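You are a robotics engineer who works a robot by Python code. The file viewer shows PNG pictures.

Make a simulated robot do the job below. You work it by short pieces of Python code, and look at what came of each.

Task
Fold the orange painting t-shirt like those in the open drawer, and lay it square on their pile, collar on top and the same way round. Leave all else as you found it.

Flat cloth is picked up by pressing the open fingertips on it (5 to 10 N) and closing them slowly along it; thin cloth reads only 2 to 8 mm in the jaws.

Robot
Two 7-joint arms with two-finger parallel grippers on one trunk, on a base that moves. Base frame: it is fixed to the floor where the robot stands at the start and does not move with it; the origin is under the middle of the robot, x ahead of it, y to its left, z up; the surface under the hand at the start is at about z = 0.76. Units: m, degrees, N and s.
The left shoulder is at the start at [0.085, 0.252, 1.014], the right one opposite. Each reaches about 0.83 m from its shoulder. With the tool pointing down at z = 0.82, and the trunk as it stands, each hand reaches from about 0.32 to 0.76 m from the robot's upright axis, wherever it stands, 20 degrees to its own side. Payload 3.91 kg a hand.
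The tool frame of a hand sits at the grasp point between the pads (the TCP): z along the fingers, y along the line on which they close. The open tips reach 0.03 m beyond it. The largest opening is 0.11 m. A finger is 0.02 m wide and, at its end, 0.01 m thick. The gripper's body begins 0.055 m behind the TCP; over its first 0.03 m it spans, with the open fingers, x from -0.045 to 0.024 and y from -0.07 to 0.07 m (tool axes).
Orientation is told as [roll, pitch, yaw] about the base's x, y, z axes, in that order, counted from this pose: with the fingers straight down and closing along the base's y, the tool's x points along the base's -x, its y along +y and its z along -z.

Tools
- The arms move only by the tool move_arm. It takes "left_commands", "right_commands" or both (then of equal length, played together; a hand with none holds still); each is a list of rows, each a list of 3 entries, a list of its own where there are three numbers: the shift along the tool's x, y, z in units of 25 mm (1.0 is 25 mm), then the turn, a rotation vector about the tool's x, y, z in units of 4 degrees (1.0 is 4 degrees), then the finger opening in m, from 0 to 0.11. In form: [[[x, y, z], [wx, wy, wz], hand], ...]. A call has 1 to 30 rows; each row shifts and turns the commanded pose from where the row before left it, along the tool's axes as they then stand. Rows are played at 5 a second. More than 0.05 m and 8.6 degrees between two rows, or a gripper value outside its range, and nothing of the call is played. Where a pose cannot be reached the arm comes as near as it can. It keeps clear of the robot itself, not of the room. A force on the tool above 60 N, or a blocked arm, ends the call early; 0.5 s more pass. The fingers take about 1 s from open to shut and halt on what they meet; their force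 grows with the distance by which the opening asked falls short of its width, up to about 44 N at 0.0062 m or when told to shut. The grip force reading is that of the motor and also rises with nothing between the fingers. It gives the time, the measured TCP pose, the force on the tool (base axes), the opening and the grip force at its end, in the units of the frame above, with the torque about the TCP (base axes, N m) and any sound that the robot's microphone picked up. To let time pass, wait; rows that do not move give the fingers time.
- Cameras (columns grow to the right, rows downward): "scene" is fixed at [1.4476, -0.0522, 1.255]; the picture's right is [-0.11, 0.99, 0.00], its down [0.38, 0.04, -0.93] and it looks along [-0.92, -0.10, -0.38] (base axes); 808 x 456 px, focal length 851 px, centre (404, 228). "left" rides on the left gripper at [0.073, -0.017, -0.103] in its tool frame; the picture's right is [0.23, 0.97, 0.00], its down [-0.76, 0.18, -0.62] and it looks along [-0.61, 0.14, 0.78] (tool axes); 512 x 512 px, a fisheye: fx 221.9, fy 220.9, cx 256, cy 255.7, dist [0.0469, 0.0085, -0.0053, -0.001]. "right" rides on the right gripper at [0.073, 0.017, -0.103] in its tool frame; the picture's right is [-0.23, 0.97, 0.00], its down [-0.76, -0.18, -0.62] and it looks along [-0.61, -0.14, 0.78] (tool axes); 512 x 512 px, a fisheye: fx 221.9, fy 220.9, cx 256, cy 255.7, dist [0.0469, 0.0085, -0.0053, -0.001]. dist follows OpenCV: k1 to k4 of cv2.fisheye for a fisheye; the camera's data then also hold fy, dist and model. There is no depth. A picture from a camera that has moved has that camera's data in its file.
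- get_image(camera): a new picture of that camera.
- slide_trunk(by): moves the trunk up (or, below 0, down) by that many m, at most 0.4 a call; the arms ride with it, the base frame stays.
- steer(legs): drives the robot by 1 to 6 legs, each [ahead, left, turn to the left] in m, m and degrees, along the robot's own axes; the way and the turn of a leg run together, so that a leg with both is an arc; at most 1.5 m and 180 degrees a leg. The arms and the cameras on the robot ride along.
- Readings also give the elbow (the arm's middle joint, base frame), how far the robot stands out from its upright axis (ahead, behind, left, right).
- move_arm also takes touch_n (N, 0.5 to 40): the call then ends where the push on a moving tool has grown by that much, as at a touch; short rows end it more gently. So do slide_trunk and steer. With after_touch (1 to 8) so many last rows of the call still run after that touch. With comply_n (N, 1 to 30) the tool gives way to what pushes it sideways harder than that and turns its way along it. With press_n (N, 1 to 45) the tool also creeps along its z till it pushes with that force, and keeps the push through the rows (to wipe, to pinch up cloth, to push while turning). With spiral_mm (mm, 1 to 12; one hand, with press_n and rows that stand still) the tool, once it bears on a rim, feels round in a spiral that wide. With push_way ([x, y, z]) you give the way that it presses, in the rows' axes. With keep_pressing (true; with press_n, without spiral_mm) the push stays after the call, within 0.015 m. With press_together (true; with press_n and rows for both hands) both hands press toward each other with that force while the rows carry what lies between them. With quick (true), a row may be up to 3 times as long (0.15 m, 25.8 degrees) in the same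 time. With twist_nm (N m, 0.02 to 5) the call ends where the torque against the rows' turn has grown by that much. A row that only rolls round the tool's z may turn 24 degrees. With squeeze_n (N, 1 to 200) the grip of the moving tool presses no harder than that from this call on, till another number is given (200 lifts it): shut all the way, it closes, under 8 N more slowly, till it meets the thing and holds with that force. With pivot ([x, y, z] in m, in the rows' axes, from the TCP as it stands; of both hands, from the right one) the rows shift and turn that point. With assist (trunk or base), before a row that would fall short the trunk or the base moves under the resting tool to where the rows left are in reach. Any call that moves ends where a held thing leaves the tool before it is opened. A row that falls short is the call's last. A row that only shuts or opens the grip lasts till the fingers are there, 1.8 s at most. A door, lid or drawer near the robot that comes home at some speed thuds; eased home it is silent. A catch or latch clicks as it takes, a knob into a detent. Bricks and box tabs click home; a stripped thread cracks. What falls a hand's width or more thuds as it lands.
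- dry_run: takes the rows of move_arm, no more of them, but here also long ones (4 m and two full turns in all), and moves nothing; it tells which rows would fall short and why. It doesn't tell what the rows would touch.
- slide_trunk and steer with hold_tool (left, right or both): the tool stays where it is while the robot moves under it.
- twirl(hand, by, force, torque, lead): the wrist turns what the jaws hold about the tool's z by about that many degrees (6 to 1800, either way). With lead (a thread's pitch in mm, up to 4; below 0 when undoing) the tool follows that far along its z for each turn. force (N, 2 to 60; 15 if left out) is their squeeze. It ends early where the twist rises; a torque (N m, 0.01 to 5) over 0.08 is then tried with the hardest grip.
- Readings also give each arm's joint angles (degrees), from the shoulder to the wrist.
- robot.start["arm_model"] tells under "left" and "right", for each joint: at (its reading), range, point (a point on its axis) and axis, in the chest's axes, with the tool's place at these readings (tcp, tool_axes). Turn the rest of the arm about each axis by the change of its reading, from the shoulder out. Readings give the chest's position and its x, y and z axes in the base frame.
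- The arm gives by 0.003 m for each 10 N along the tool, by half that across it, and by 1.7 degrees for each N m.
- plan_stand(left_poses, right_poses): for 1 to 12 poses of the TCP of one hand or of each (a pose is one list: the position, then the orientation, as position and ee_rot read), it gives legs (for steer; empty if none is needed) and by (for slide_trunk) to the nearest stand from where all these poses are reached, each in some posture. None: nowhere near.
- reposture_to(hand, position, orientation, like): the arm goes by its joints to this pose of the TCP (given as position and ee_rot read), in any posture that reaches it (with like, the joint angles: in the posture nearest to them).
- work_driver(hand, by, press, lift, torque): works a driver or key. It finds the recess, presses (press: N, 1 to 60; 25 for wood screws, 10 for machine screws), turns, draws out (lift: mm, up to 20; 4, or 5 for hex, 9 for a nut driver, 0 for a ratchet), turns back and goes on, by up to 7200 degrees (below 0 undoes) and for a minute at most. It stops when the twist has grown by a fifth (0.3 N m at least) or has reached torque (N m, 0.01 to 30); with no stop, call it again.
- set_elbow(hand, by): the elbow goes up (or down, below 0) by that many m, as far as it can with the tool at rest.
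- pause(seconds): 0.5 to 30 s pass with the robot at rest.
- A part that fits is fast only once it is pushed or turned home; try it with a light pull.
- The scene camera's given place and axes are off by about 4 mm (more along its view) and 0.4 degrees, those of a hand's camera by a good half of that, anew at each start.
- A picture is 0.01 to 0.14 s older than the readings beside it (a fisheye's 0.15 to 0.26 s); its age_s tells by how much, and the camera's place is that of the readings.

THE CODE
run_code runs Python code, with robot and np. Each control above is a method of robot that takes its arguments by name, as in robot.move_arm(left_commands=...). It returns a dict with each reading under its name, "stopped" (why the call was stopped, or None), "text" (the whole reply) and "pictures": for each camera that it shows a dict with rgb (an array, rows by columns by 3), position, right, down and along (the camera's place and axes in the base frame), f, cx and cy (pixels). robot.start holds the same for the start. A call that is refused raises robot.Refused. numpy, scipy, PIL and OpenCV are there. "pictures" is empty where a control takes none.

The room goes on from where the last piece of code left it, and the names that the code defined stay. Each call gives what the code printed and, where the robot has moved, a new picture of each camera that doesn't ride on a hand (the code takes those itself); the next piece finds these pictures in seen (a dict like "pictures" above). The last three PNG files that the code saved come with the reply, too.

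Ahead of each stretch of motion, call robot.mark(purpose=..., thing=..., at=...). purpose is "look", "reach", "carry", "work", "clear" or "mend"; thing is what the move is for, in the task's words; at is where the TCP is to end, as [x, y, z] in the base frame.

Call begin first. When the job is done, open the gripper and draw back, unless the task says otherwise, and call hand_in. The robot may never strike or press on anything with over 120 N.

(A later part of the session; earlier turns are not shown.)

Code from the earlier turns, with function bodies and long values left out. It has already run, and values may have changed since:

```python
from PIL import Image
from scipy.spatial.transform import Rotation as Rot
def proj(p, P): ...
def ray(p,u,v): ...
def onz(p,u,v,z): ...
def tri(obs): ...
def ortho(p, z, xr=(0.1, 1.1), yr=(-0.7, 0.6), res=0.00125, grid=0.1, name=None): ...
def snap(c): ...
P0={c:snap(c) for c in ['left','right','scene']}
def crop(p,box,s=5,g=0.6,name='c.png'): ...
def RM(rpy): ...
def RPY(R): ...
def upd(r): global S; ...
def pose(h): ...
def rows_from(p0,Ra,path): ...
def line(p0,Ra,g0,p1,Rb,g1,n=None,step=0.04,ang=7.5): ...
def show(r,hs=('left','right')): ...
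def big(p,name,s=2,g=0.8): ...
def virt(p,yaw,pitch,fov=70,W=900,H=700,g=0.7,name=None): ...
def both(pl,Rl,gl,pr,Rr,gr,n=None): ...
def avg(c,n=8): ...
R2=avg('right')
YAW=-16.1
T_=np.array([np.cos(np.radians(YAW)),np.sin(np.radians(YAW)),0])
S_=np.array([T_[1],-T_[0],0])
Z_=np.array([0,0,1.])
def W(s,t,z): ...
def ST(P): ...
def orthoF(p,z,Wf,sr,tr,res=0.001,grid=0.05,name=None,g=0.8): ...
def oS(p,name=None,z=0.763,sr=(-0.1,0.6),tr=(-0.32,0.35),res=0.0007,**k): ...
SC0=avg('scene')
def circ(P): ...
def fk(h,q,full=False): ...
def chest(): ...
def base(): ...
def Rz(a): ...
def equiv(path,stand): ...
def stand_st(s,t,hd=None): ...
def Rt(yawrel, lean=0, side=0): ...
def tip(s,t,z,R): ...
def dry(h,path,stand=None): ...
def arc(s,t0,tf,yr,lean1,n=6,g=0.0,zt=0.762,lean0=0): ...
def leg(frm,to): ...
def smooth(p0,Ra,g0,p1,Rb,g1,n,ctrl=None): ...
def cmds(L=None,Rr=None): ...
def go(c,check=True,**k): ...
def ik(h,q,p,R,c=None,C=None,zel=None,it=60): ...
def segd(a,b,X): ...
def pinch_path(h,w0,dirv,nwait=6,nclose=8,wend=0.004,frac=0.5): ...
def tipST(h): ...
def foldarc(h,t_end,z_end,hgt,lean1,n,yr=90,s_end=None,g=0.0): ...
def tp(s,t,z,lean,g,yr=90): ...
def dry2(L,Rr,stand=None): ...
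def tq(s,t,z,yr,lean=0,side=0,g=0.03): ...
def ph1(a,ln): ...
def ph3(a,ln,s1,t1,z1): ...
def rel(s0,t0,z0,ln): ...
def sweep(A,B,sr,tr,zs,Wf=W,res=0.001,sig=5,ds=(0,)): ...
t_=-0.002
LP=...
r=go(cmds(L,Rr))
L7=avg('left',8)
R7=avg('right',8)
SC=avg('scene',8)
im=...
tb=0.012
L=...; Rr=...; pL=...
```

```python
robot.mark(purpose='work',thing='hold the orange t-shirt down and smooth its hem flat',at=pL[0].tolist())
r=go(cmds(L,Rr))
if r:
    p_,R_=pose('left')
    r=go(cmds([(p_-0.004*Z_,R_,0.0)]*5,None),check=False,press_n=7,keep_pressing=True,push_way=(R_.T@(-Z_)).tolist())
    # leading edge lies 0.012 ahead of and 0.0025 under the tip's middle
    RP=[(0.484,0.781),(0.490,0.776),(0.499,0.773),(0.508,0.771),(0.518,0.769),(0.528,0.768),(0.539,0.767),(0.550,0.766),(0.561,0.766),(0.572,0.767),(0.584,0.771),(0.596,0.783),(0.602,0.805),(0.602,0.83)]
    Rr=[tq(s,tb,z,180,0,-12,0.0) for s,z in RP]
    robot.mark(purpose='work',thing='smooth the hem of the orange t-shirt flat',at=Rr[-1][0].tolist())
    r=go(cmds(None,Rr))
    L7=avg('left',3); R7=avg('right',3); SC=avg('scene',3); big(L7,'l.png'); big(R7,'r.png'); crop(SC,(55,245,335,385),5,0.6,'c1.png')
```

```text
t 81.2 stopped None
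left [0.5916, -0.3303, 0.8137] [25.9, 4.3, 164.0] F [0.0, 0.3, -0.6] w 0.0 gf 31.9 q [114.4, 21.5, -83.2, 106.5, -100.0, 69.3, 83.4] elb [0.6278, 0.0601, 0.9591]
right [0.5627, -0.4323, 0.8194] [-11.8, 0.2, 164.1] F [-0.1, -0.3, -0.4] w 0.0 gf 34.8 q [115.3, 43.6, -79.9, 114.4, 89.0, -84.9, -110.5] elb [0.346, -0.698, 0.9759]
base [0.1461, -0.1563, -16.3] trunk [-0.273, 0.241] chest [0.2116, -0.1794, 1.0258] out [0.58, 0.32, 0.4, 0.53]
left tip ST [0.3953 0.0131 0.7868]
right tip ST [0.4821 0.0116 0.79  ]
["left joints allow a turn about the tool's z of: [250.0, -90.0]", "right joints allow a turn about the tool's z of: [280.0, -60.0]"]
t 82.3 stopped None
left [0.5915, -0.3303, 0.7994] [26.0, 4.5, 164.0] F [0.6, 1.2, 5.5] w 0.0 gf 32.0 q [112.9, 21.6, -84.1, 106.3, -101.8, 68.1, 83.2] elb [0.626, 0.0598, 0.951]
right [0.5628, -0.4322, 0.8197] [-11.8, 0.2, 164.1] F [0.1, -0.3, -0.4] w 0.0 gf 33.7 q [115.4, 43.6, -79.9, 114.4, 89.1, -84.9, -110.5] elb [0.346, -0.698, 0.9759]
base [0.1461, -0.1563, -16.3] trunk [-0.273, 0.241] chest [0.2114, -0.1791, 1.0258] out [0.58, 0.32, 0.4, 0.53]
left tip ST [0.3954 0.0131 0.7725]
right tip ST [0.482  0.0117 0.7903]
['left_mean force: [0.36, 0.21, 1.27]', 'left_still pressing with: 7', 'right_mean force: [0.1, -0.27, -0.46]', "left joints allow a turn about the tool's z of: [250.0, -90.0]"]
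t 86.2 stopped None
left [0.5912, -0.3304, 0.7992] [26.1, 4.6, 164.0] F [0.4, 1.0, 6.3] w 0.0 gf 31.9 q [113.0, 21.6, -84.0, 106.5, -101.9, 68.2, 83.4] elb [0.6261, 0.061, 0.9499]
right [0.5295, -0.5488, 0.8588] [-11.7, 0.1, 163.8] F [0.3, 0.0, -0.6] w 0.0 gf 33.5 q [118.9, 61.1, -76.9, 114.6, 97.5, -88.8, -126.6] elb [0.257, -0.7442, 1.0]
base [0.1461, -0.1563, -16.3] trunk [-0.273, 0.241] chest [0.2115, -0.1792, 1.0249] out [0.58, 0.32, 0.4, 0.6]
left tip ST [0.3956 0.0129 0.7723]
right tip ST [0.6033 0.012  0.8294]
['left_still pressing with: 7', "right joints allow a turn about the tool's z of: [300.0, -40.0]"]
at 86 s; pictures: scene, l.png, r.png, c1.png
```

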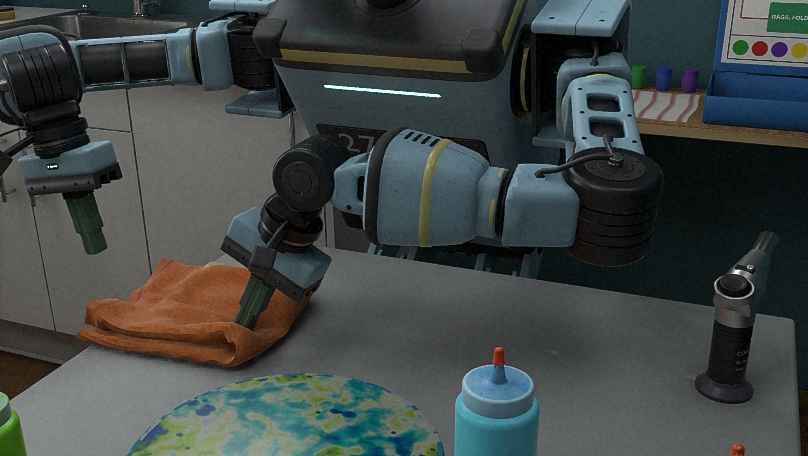

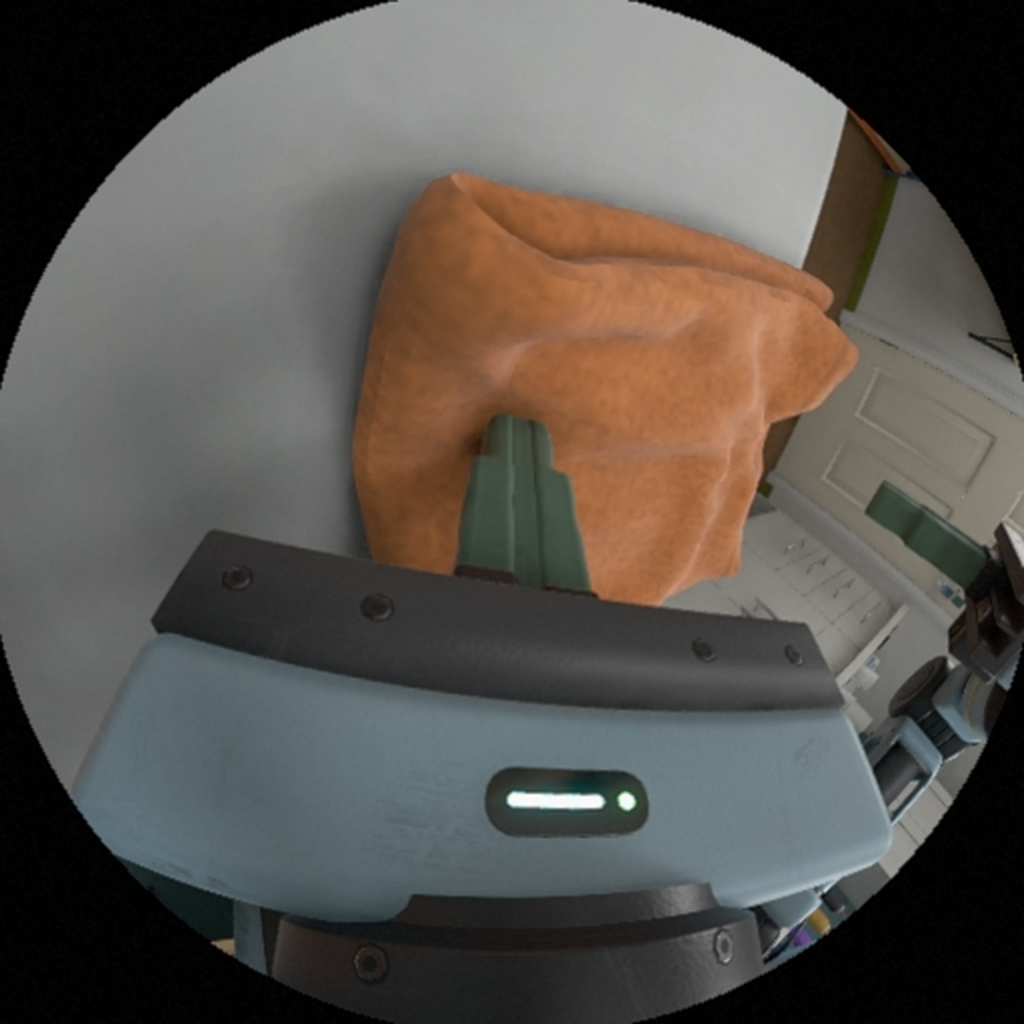

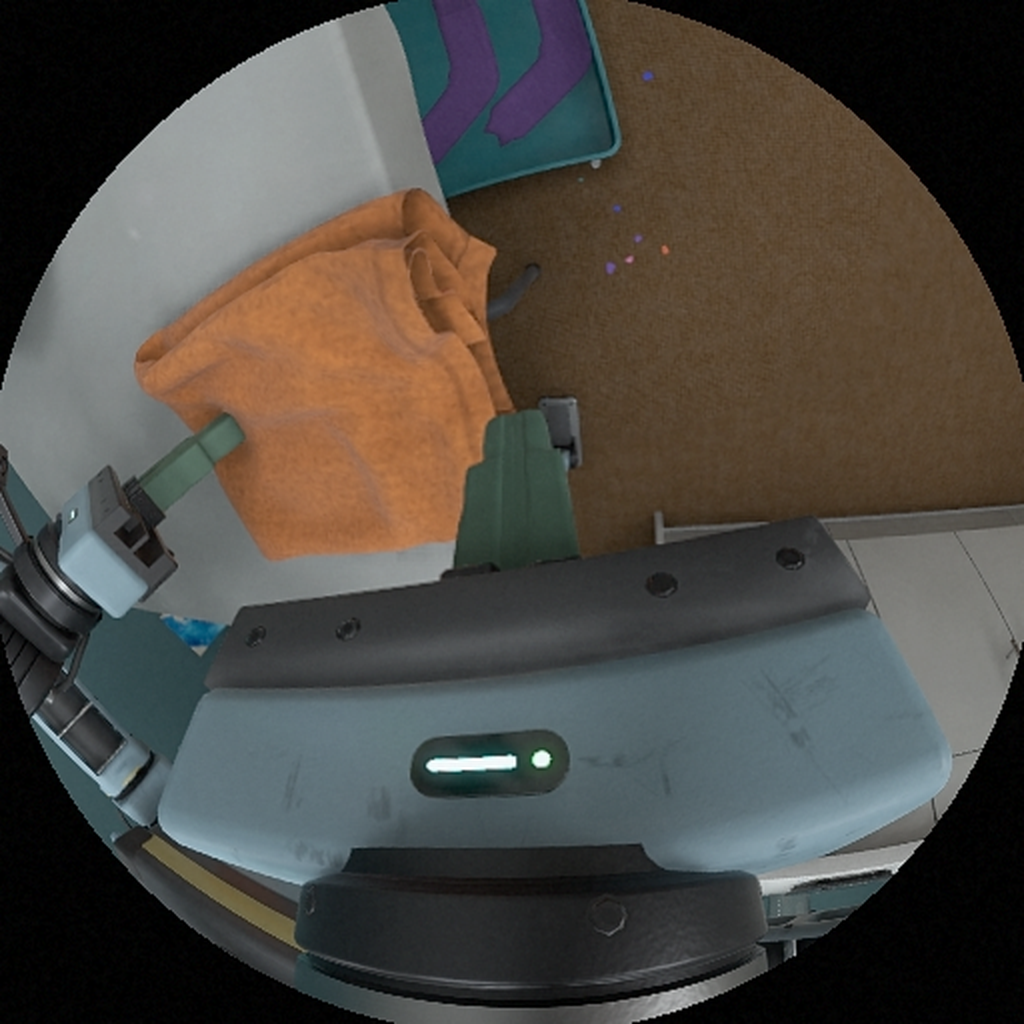

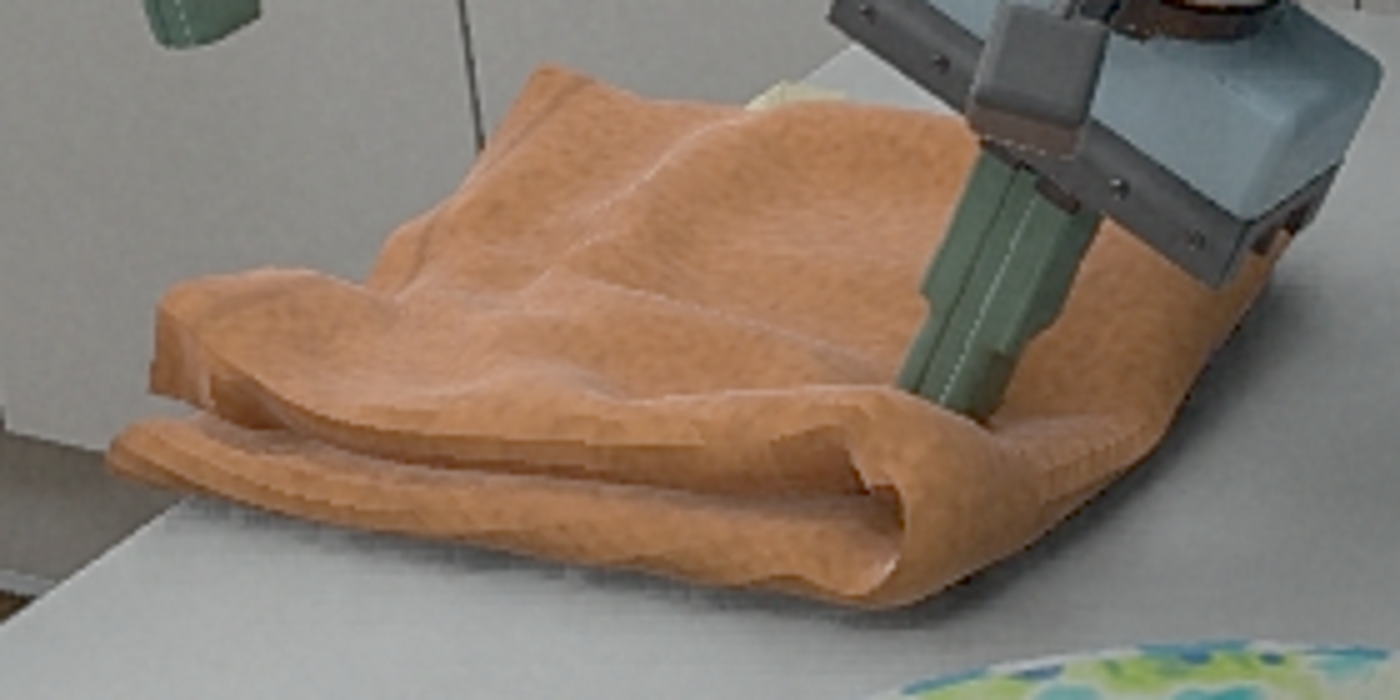

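```python
R7=avg('right',6); crop(R7,(180,80,280,230),8,0.8,'c1.png')
for nm,o in {'shF':[(SC,55+106/5,245+455/5),(R7,412/2,189/2),(L7,833/2,298/2)],'hemF':[(SC,55+152/5,245+385/5),(R7,408/2,238/2)],'hemF top':[(SC,55+160/5,245+305/5),(L7,857/2,353/2)],'hemN':[(SC,55+545/5,245+67/5),(L7,740/2,572/2)]}.items():
    X,e=tri(o); print(nm,ST(X).round(3),e)
print('edge',[ST(onz(R7,u/2,v/2,0.757)).round(3) for u,v in [(335,10),(385,170)]],'lower',[ST(onz(R7,u/2,v/2,0.715)).round(3) for u,v in [(387,10),(445,190)]], [ST(onz(L7,u/2,v/2,0.76)).round(3) for u,v in [(848,110),(803,265)]])
print('neck pt',[ST(onz(R7,495/2,250/2,z)).round(3) for z in (0.74,0.75,0.76)])
print('bin rim',[ST(onz(R7,620/2,150/2,z)).round(3) for z in (0.05,0.15,0.25)],[ST(onz(R2,700/2,130/2,z)).round(3) for z in (0.05,0.15,0.25)], ST(tri([(R7,310,75),(R2,350,65)])[0]))
print('leg foot',ST(onz(R7,535/2,270/2,0)).round(3),ST(onz(R2,760/2,120/2,0)).round(3),'pedal bin',ST(onz(R2,668/2,155/2,0)).round(3), 'cabinet',[ST(onz(R7,u/2,v/2,0)).round(2) for u,v in [(660,515),(1000,520)]])
orthoF(R2,0.0,W,(0.2,2.2),(-0.6,1.4),0.0025,0.2,'o1.png');
```

```text
shF [0.566 0.101 0.77 ] [0.0079 0.0038 0.0066]
hemF [0.562 0.082 0.774] [0.0017 0.0017]
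hemF top [0.556 0.08  0.8  ] [0.0043 0.0043]
hemN [ 0.549 -0.058  0.803] [0.0027 0.0027]
edge [array([0.554, 0.199, 0.757]), array([0.555, 0.117, 0.757])] lower [array([0.562, 0.209, 0.715]), array([0.564, 0.103, 0.715])] [array([0.555, 0.204, 0.76 ]), array([0.554, 0.111, 0.76 ])]
neck pt [array([0.589, 0.067, 0.74 ]), array([0.591, 0.068, 0.75 ]), array([0.594, 0.068, 0.76 ])]
bin rim [array([0.675, 0.156, 0.05 ]), array([0.672, 0.148, 0.15 ]), array([0.669, 0.14 , 0.25 ])] [array([0.658, 0.954, 0.05 ]), array([0.662, 0.87 , 0.15 ]), array([0.666, 0.786, 0.25 ])] [0.67153144 0.07611063 1.0951    ]
leg foot [ 0.465 -0.052  0.   ] [0.474 1.074 0.   ] pedal bin [0.784 1.017 0.   ] cabinet [array([ 0.68, -0.74,  0.  ]), array([ 1.86, -0.84,  0.  ])]
at 86 s; pictures: c1.png, o1.png
```

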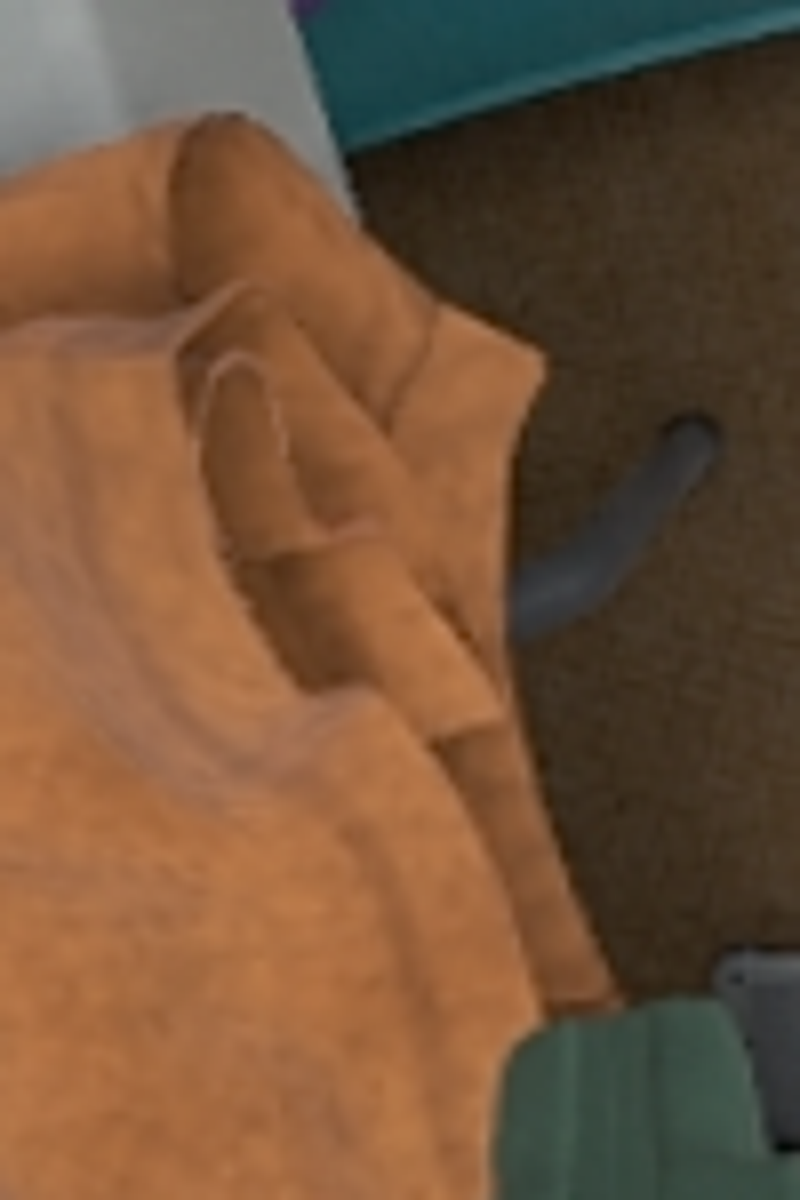

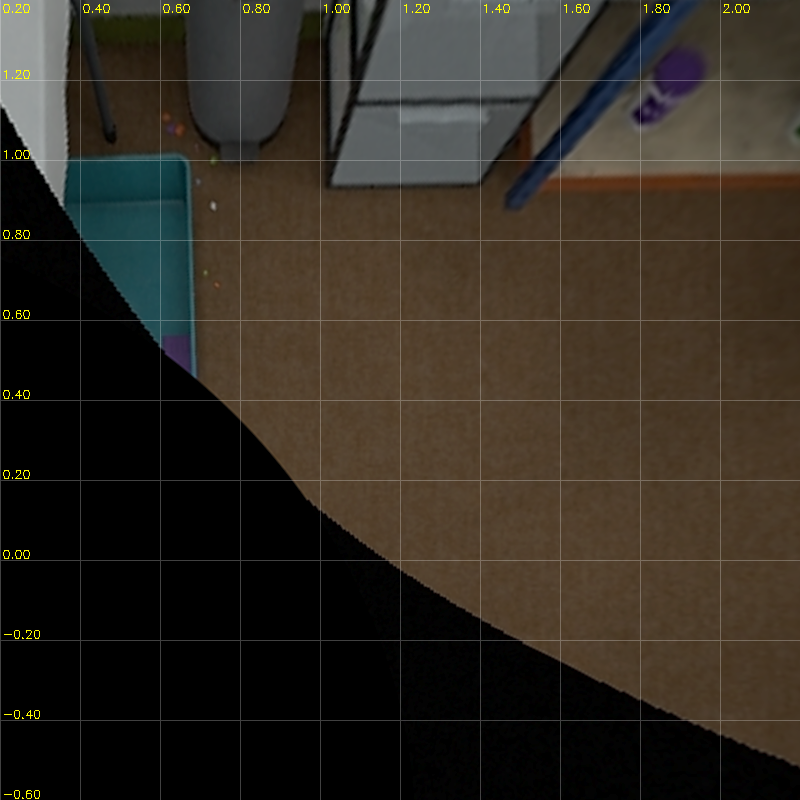

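```python
VA=virt(R7,-140,-35,100,1100,850,name='v1.png'); VB=virt(L7,-130,-20,90,1100,850,name='v2.png')
crop(SC0,(200,0,460,260),4,0.6,'c1.png')
for u,v in [(0,345),(60,360)]: print('kick',ST(onz(SC0,u,v,0)).round(3))
for u,v in [(0,319),(88,339)]: print('door bottom',[ST(onz(SC0,u,v,z)).round(3) for z in (0.08,0.1,0.12)])
for u,v in [(0,42),(327,68)]: print('top edge',[ST(onz(SC0,u,v,z)).round(3) for z in (0.86,0.9,0.92)])
```

```text
kick [ 1.794 -0.801  0.   ]
kick [ 1.571 -0.802  0.   ]
door bottom [array([ 1.789, -0.814,  0.08 ]), array([ 1.756, -0.787,  0.1  ]), array([ 1.724, -0.761,  0.12 ])]
door bottom [array([ 1.472, -0.819,  0.08 ]), array([ 1.445, -0.792,  0.1  ]), array([ 1.418, -0.765,  0.12 ])]
top edge [array([ 1.726, -0.932,  0.86 ]), array([ 1.539, -0.761,  0.9  ]), array([ 1.446, -0.676,  0.92 ])]
top edge [array([ 0.774, -0.961,  0.86 ]), array([ 0.683, -0.787,  0.9  ]), array([ 0.638, -0.7  ,  0.92 ])]
at 86 s; pictures: v1.png, v2.png, c1.png
```

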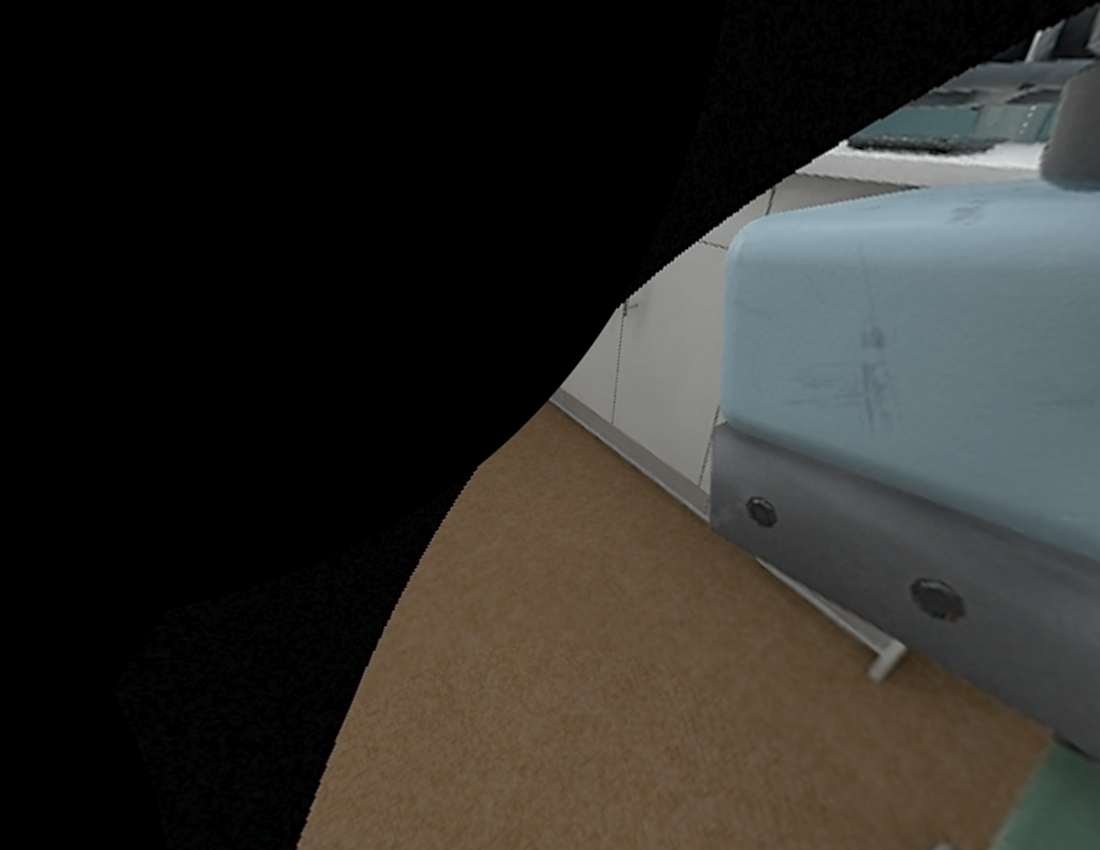

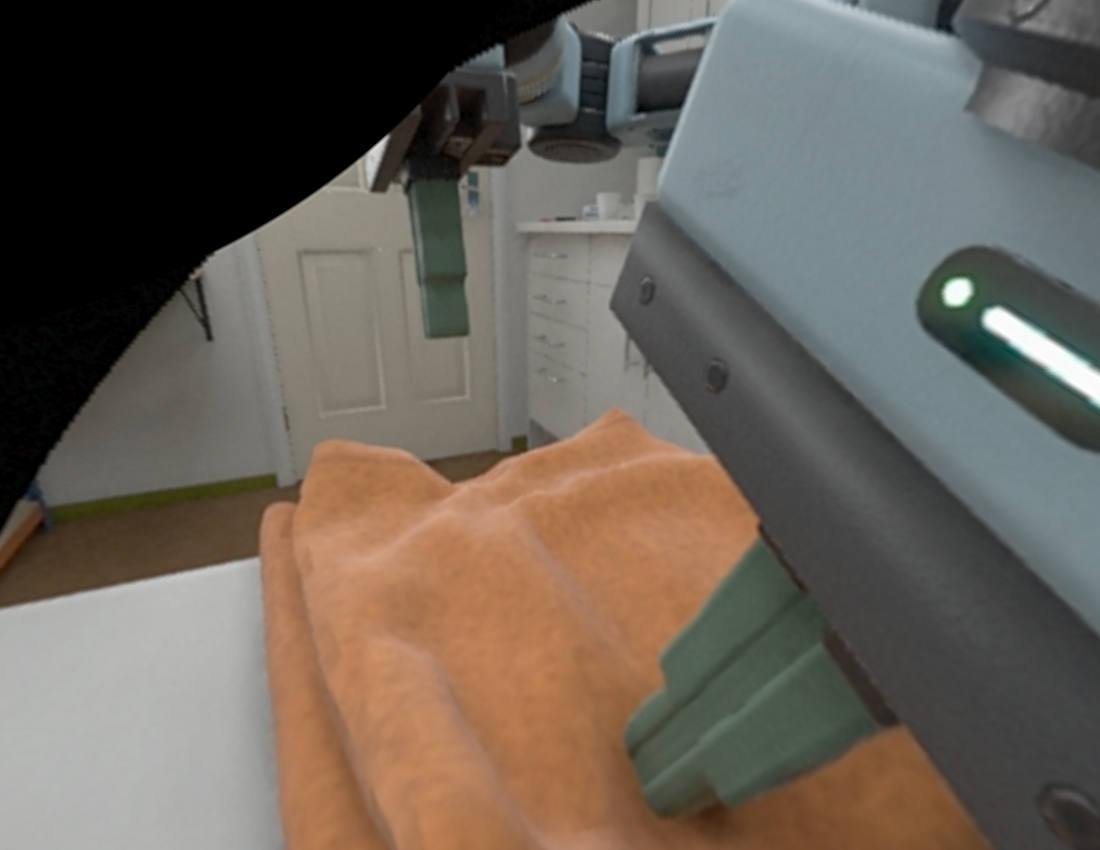

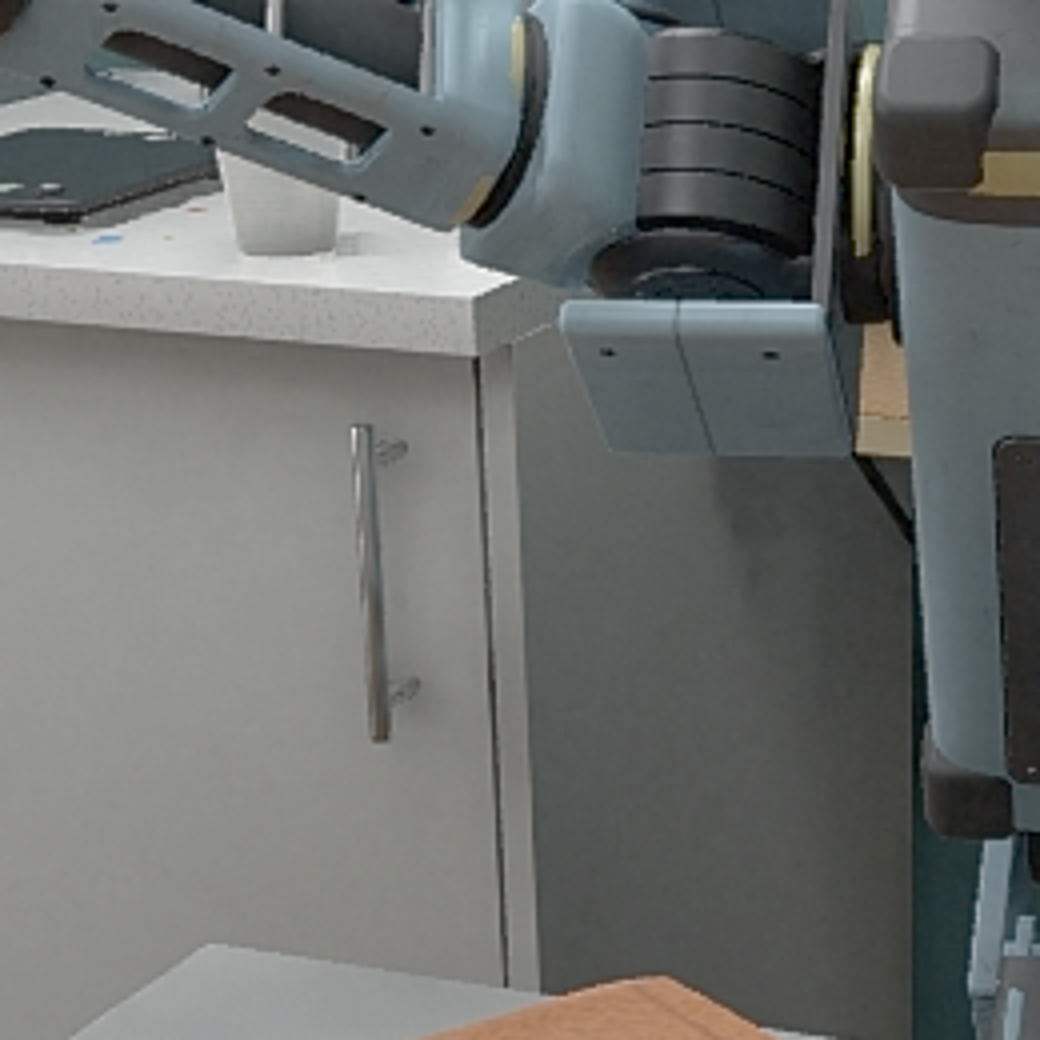

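```python
p_,R_=pose('left')
robot.mark(purpose='work',thing='slide the orange t-shirt so its open end overhangs the table edge',at=(p_+0.019*S_).tolist())
r=go(cmds([(p_+0.019*S_*k/4+0.0008*Z_,R_,0.0) for k in (1,2,3,4,4)],None))
SC=avg('scene',3); R7=avg('right',3); crop(SC,(25,235,335,385),4,0.6,'c1.png'); crop(R7,(60,60,300,300),4,0.8,'c2.png')
def bodycam(p,b):
    q=dict(p); Rr=Rz(-b[2]); q['position']=Rr@(p['position']-np.array([b[0],b[1],0]))
    for k in('right','down','along'): q[k]=Rr@p[k]
    return q
A0=bodycam(P0['scene'],(-0.001,0.0003,0.4)); A4=bodycam(SC,(0.146,-0.156,-16.3))
print('door BR',tri([(A0,603,200),(A4,504,232)]),'door TR',tri([(A0,616,110),(A4,487,139)]),'handle',tri([(A0,468,188),(A4,357,208)]),'bumper',tri([(A0,620,208),(A4,520,252)]))
```

```text
t 87.6 stopped None
left [0.5862, -0.3479, 0.7991] [26.3, 4.4, 163.9] F [-0.1, 2.4, 6.3] w 0.0 gf 31.5 q [113.0, 18.6, -84.0, 104.1, -102.3, 68.3, 83.9] elb [0.626, 0.0431, 0.9488]
right [0.5295, -0.5488, 0.8588] [-11.7, 0.1, 163.8] F [0.2, 0.0, -0.5] w 0.0 gf 33.7 q [118.8, 61.1, -76.9, 114.6, 97.5, -88.8, -126.6] elb [0.257, -0.7442, 1.0]
base [0.1461, -0.1563, -16.3] trunk [-0.273, 0.241] chest [0.2115, -0.1791, 1.0249] out [0.58, 0.32, 0.39, 0.6]
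left tip ST [0.4139 0.0128 0.7723]
right tip ST [0.6033 0.012  0.8294]
["left joints allow a turn about the tool's z of: [250.0, -90.0]"]
door BR (array([0.0302, 0.1388, 0.744 ]), array([0.0039, 0.0039])) door TR (array([0.1227, 0.1333, 0.923 ]), array([0.0004, 0.0004])) handle (array([ 0.0714, -0.0945,  0.7683]), array([0.0002, 0.0002])) bumper (array([0.0422, 0.1686, 0.7275]), array([0.003, 0.003]))
at 88 s; pictures: scene, c1.png, c2.png
```

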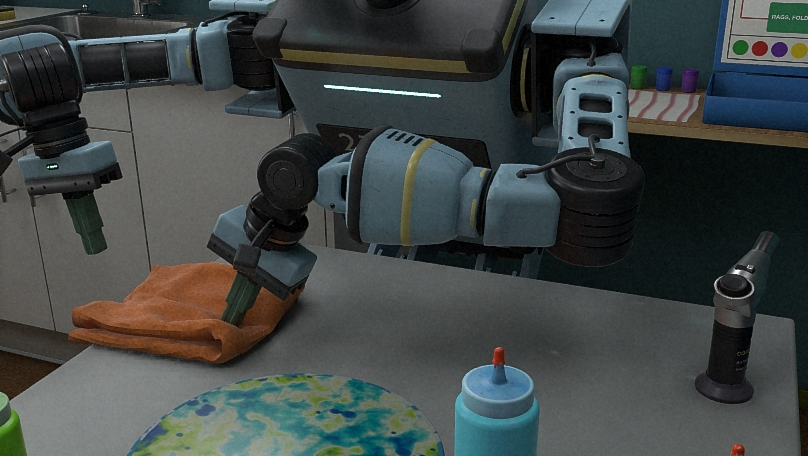

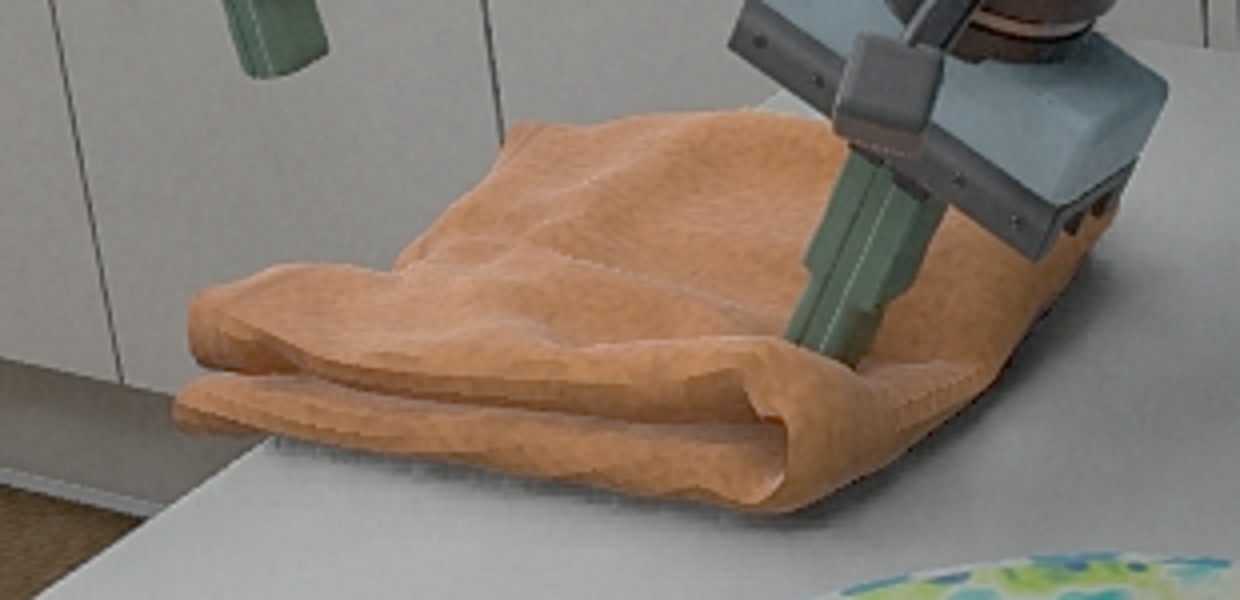

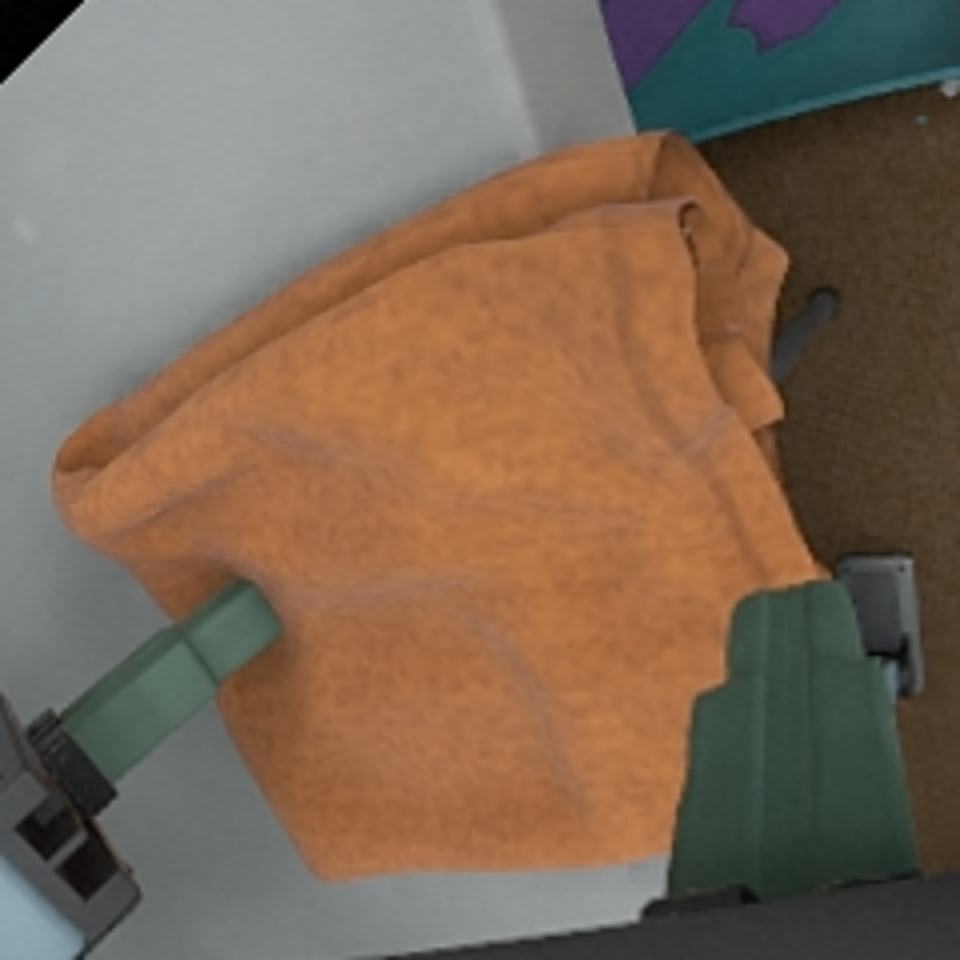

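```python
pL=tq(0.33,-0.02,0.86,150,15,10); pR=tq(0.58,-0.02,0.86,150,15,-12)
L=smooth(*pose('left'),0.0,pL[0],pL[1],0.07,6,ctrl=W(0.385,0.01,0.86))
Rr=smooth(*pose('right'),0.0,pR[0],pR[1],0.07,6)
robot.mark(purpose='clear',thing='folded orange t-shirt',at=(pL[0]+0.15*Z_).tolist())
r=go(cmds(L,Rr))
if r:
    r=upd(robot.slide_trunk(by=0.16)); show(r); print(r['chest axes'])
    L8=avg('left',3); R8=avg('right',3); big(L8,'l.png'); big(R8,'r.png')
```

```text
t 89.3 stopped None
left [0.5713, -0.265, 0.8863] [0.7, 17.7, 132.4] F [-0.2, -0.1, -0.2] w 0.0701 gf 0.0 q [130.2, 23.7, -85.0, 120.8, -98.2, 85.8, 66.2] elb [0.6308, 0.071, 1.044]
right [0.4985, -0.5157, 0.8884] [-18.0, 6.8, 134.3] F [-0.1, -0.2, -0.3] w 0.0702 gf 0.0 q [120.3, 66.9, -73.1, 132.8, 88.9, -83.1, -85.6] elb [0.225, -0.7529, 1.0079]
base [0.146, -0.1563, -16.3] trunk [-0.273, 0.241] chest [0.212, -0.1797, 1.0241] out [0.5, 0.32, 0.42, 0.62]
left tip ST [ 0.3302 -0.019   0.8577]
right tip ST [ 0.5798 -0.0195  0.8601]
["left joints allow a turn about the tool's z of: [240.0, -110.0]", "right joints allow a turn about the tool's z of: [250.0, -80.0]"]
t 91.8 stopped None
left [0.5708, -0.2649, 1.0457] [0.9, 17.5, 132.6] F [-0.1, 0.3, -0.5] w 0.0701 gf 0.0 q [107.5, 21.8, -74.3, 115.0, -103.9, 95.0, 58.8] elb [0.602, 0.0699, 1.149]
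right [0.4989, -0.5166, 1.0474] [-17.9, 6.5, 134.2] F [0.3, -0.4, -0.3] w 0.0702 gf 0.0 q [88.9, 58.6, -50.3, 126.2, 83.7, -94.6, -89.9] elb [0.2271, -0.7299, 1.11]
base [0.1461, -0.1564, -16.3] trunk [-0.433, 0.081] chest [0.1806, -0.1701, 1.1803] out [0.5, 0.28, 0.41, 0.6]
[[0.8825, -0.2586, -0.3929], [0.2813, 0.9596, 0.0], [0.377, -0.1106, 0.9196]]
at 92 s; pictures: scene, l.png, r.png
```

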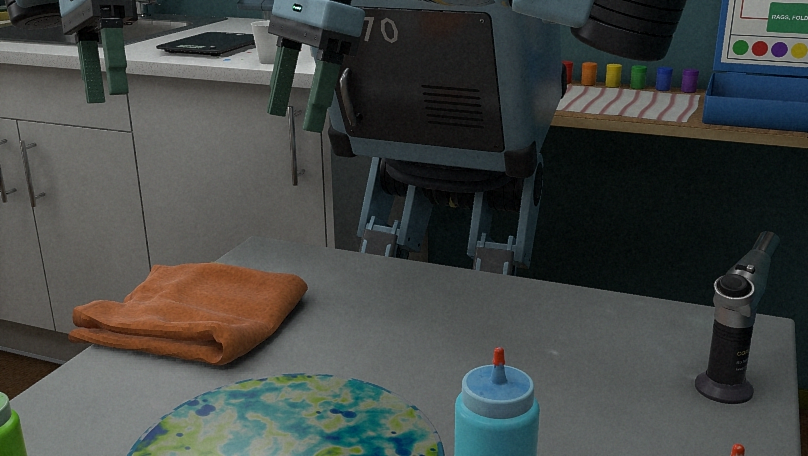

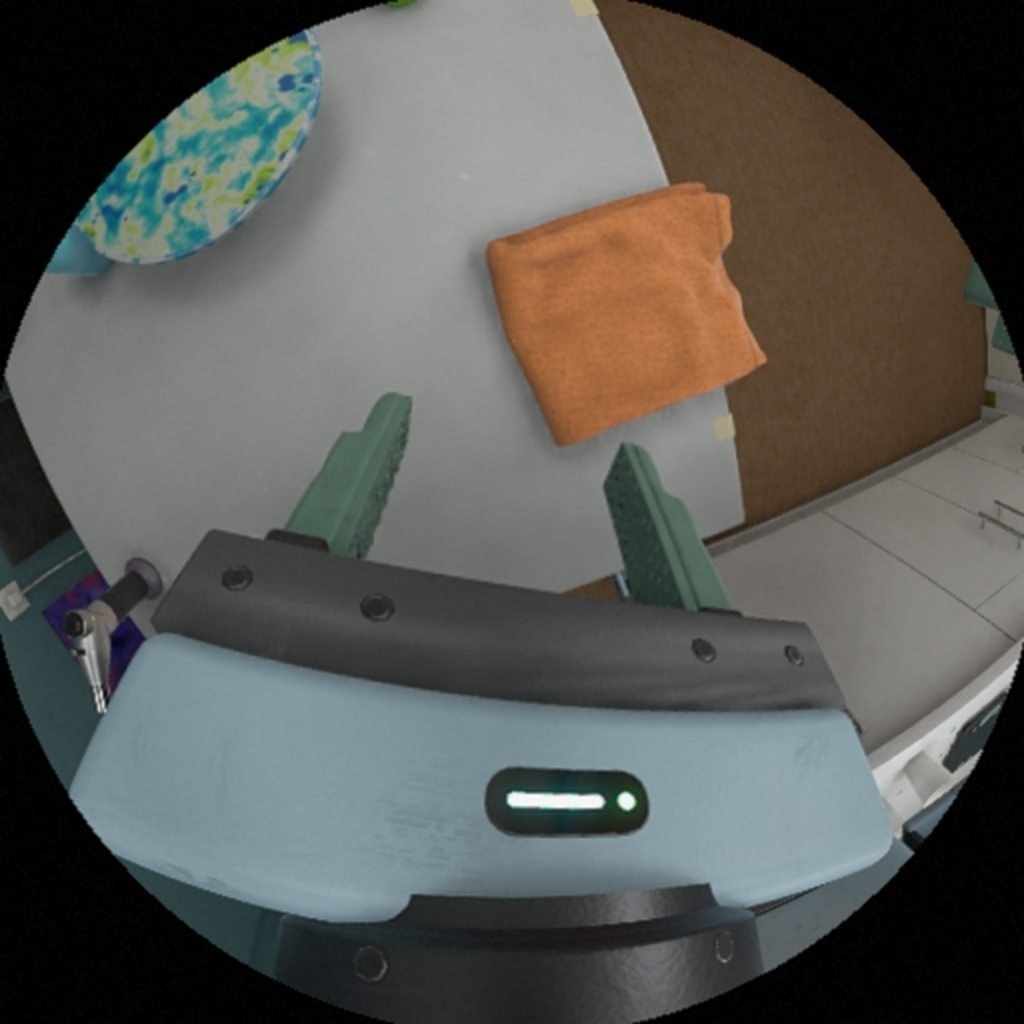

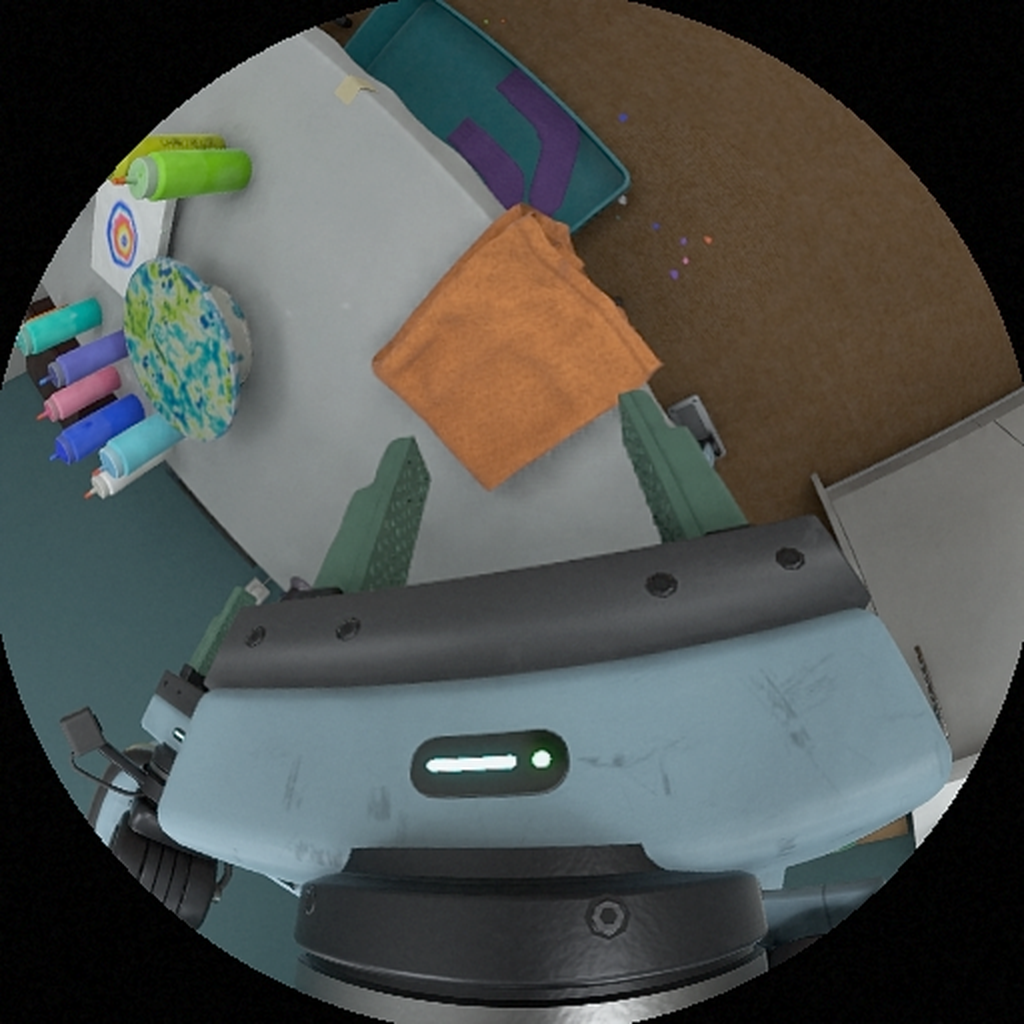

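```python
im=np.hstack([oS(L8,z=0.775,sr=(0.32,0.64),tr=(-0.16,0.16),res=0.0005,grid=0.02),oS(R8,z=0.775,sr=(0.32,0.64),tr=(-0.16,0.16),res=0.0005,grid=0.02)]); Image.fromarray(im).save('o1.png')
def tc(s,t,z,side,splay,g=0.0):
    R=Rot.from_rotvec(-T_*np.radians(side)).as_matrix()@Rt(180,splay,0); return (tip(s,t,z,R),R,g)
for (s_r,t_r,hd) in ((1.12,0.0,90),(1.10,-0.15,68),(1.05,-0.25,50),(1.15,-0.22,60)):
    L=[tc(0.64,-0.09,0.90,-50,8),tc(0.63,-0.062,0.76,-85,6),tc(0.55,-0.062,0.765,-85,6),tc(0.53,-0.062,0.88,-50,6),tc(0.52,-0.062,1.0,-15,6),tc(0.56,-0.062,1.11,-10,6)]
    Rr=[tc(0.64,0.11,0.90,-50,-8),tc(0.63,0.078,0.76,-85,-4),tc(0.55,0.078,0.765,-85,-4),tc(0.53,0.078,0.88,-50,-4),tc(0.52,0.078,1.0,-15,-4),tc(0.56,0.078,1.11,-10,-4)]
    print((s_r,t_r,hd),dry2(L,Rr,stand_st(s_r,t_r,YAW+hd))[:600])
```

```text
(1.12, 0.0, 90) left hand would fall short: row 2, 3, 4 (row 2: joint 3, 5 at its end (1 is at the shoulder); short by 0.136 m and 30.0 degrees; another posture of the arm reaches the last pose; with assist the robot looks for a place from which the rows are in reach)
(1.1, -0.15, 68) left hand would fall short: row 2, 3, 4 (row 2: joint 3, 5, 6 at its end (1 is at the shoulder); short by 0.027 m and 6.0 degrees; another posture of the arm reaches the last pose; with assist the robot looks for a place from which the rows are in reach)
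(1.05, -0.25, 50) left hand would fall short: row 2, 3 (row 2: joint 3, 6 at its end (1 is at the shoulder); short by 0.042 m and 10.0 degrees; another posture of the arm reaches the last pose; with assist the robot looks for a place from which the rows are in reach)
(1.15, -0.22, 60) left hand would fall short: row 3 (row 3: joint 3, 5 at its end (1 is at the shoulder); short by 0.031 m and 1.0 degrees; another posture of the arm reaches the last pose; with assist the robot looks for a place from which the rows are in reach)
right hand would fall short: row 5, 6 (row 5: the arm is stretched; short by 0.014 m and 4.0 degrees; no clear posture reaches the last pose from here; it does with the base 0.1 m ahead and 0.0 to the left; it does with the tool turned by [8.0, -29.0, -2.0] degrees about the base axes; with assist the robot looks for a place from which the rows are in
at 92 s; pictures: scene, o1.png
```

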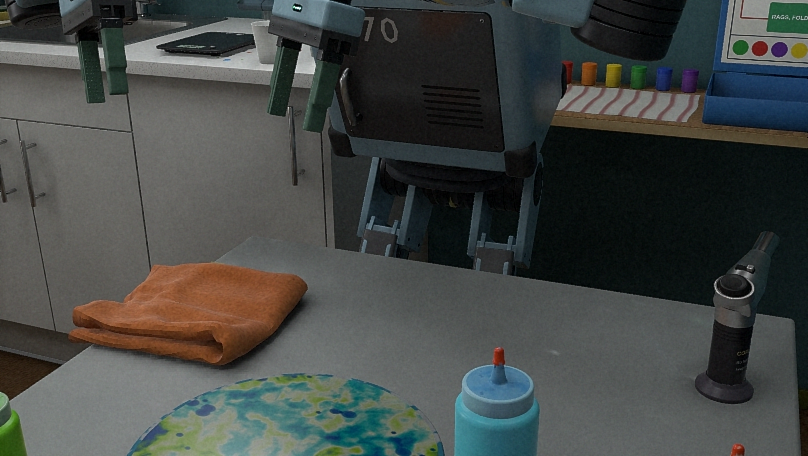

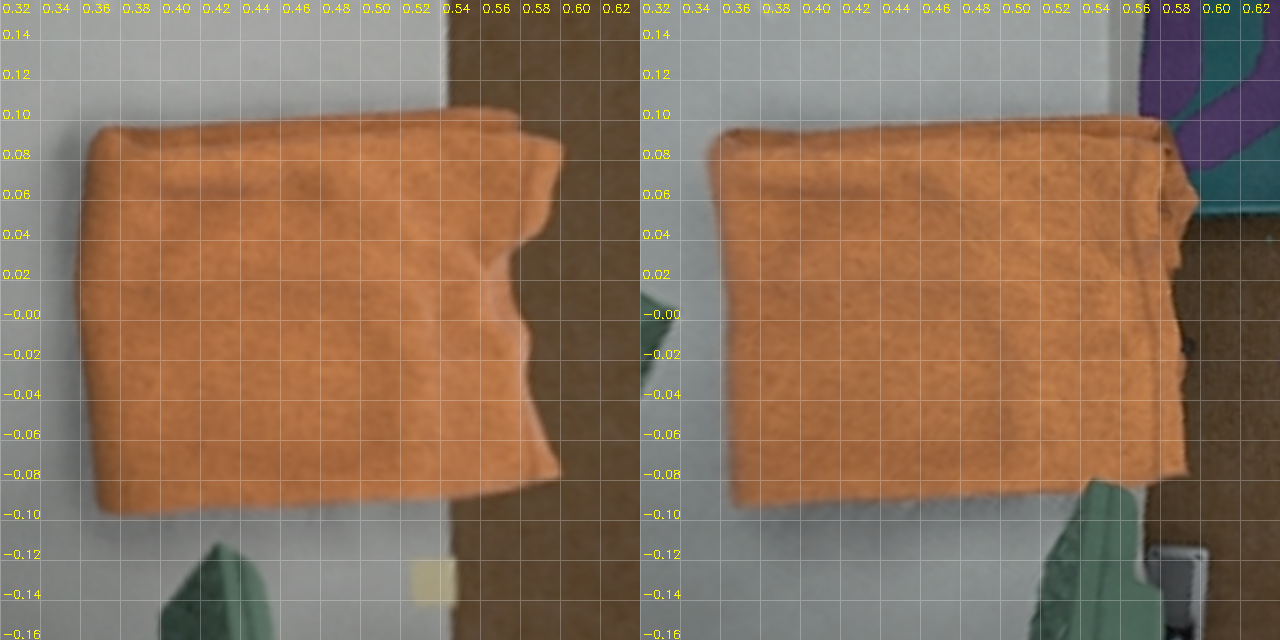

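```python
import re,itertools
def brief(t): return ' | '.join(re.sub(r'\(1 is at the shoulder\)','',l)[:120].replace(' hand would fall short','') for l in t.split('\n'))
for sd in (-80,-70):
  for (s_r,t_r,hd) in ((1.18,0.0,90),(1.16,0.08,90),(1.16,-0.10,70),(1.12,-0.18,60),(1.12,-0.10,55),(1.06,-0.28,40),(1.12,-0.2,40)):
    L=[tc(0.64,-0.09,0.90,-50,8),tc(0.62,-0.062,0.765,sd,8),tc(0.55,-0.062,0.765,sd,8),tc(0.54,-0.062,0.88,-50,8),tc(0.58,-0.062,1.0,-20,8),tc(0.64,-0.062,1.11,-10,8)]
    Rr=[tc(0.64,0.11,0.90,-50,-8),tc(0.62,0.078,0.765,sd,-4),tc(0.55,0.078,0.765,sd,-4),tc(0.54,0.078,0.88,-50,-4),tc(0.58,0.078,1.0,-20,-4),tc(0.64,0.078,1.11,-10,-4)]
    print(sd,(s_r,t_r,hd),brief(dry2(L,Rr,stand_st(s_r,t_r,YAW+hd))))
```

```text
-80 (1.18, 0.0, 90) left: row 2, 3, 4 (row 2: joint 3, 5 at its end ; short by 0.124 m and 25.0 degrees; another postu
-80 (1.16, 0.08, 90) left: row 2, 3, 4 (row 2: joint 5 at its end ; short by 0.149 m and 30.0 degrees; another posture 
-80 (1.16, -0.1, 70) left: row 2, 3, 4 (row 2: joint 3, 5 at its end ; short by 0.077 m and 16.0 degrees; another postu
-80 (1.12, -0.18, 60) left: row 3 (row 3: joint 3, 5 at its end ; short by 0.071 m and 1.0 degrees; another posture of t
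-80 (1.12, -0.1, 55) left: row 1, 2, 3, 4 (row 1: joint 4 at its end ; short by 0.066 m and 13.0 degrees; another postu
-80 (1.06, -0.28, 40) left: row 2 (row 2: joint 3, 6 at its end ; short by 0.018 m and 4.0 degrees; another posture of t
-80 (1.12, -0.2, 40) left: row 1, 2, 3 (row 1: joint 4 at its end ; short by 0.012 m and 2.0 degrees; another posture o | right: row 3, 5, 6 (row 3: the arm would meet the robot's body; short by 0.016 m and 0.0 degrees; 
-70 (1.18, 0.0, 90) left: row 2, 3, 4 (row 2: joint 3, 5 at its end ; short by 0.111 m and 15.0 degrees; another postu
-70 (1.16, 0.08, 90) left: row 2, 3, 4 (row 2: joint 5 at its end ; short by 0.144 m and 19.0 degrees; another posture 
-70 (1.16, -0.1, 70) left: row 2, 3, 4 (row 2: joint 3, 5 at its end ; short by 0.05 m and 7.0 degrees; another posture
-70 (1.12, -0.18, 60) every row is in reach
-70 (1.12, -0.1, 55) left: row 1, 2, 3, 4 (row 1: joint 4 at its end ; short by 0.066 m and 13.0 degrees; another postu
-70 (1.06, -0.28, 40) every row is in reach
-70 (1.12, -0.2, 40) left: row 1 (row 1: joint 4 at its end ; short by 0.012 m and 2.0 degrees; another posture of the  | right: row 5, 6 (row 5: the arm would meet the robot's body; short by 0.069 m and 16.0 degrees; no
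at 92 s; pictures: scene
```

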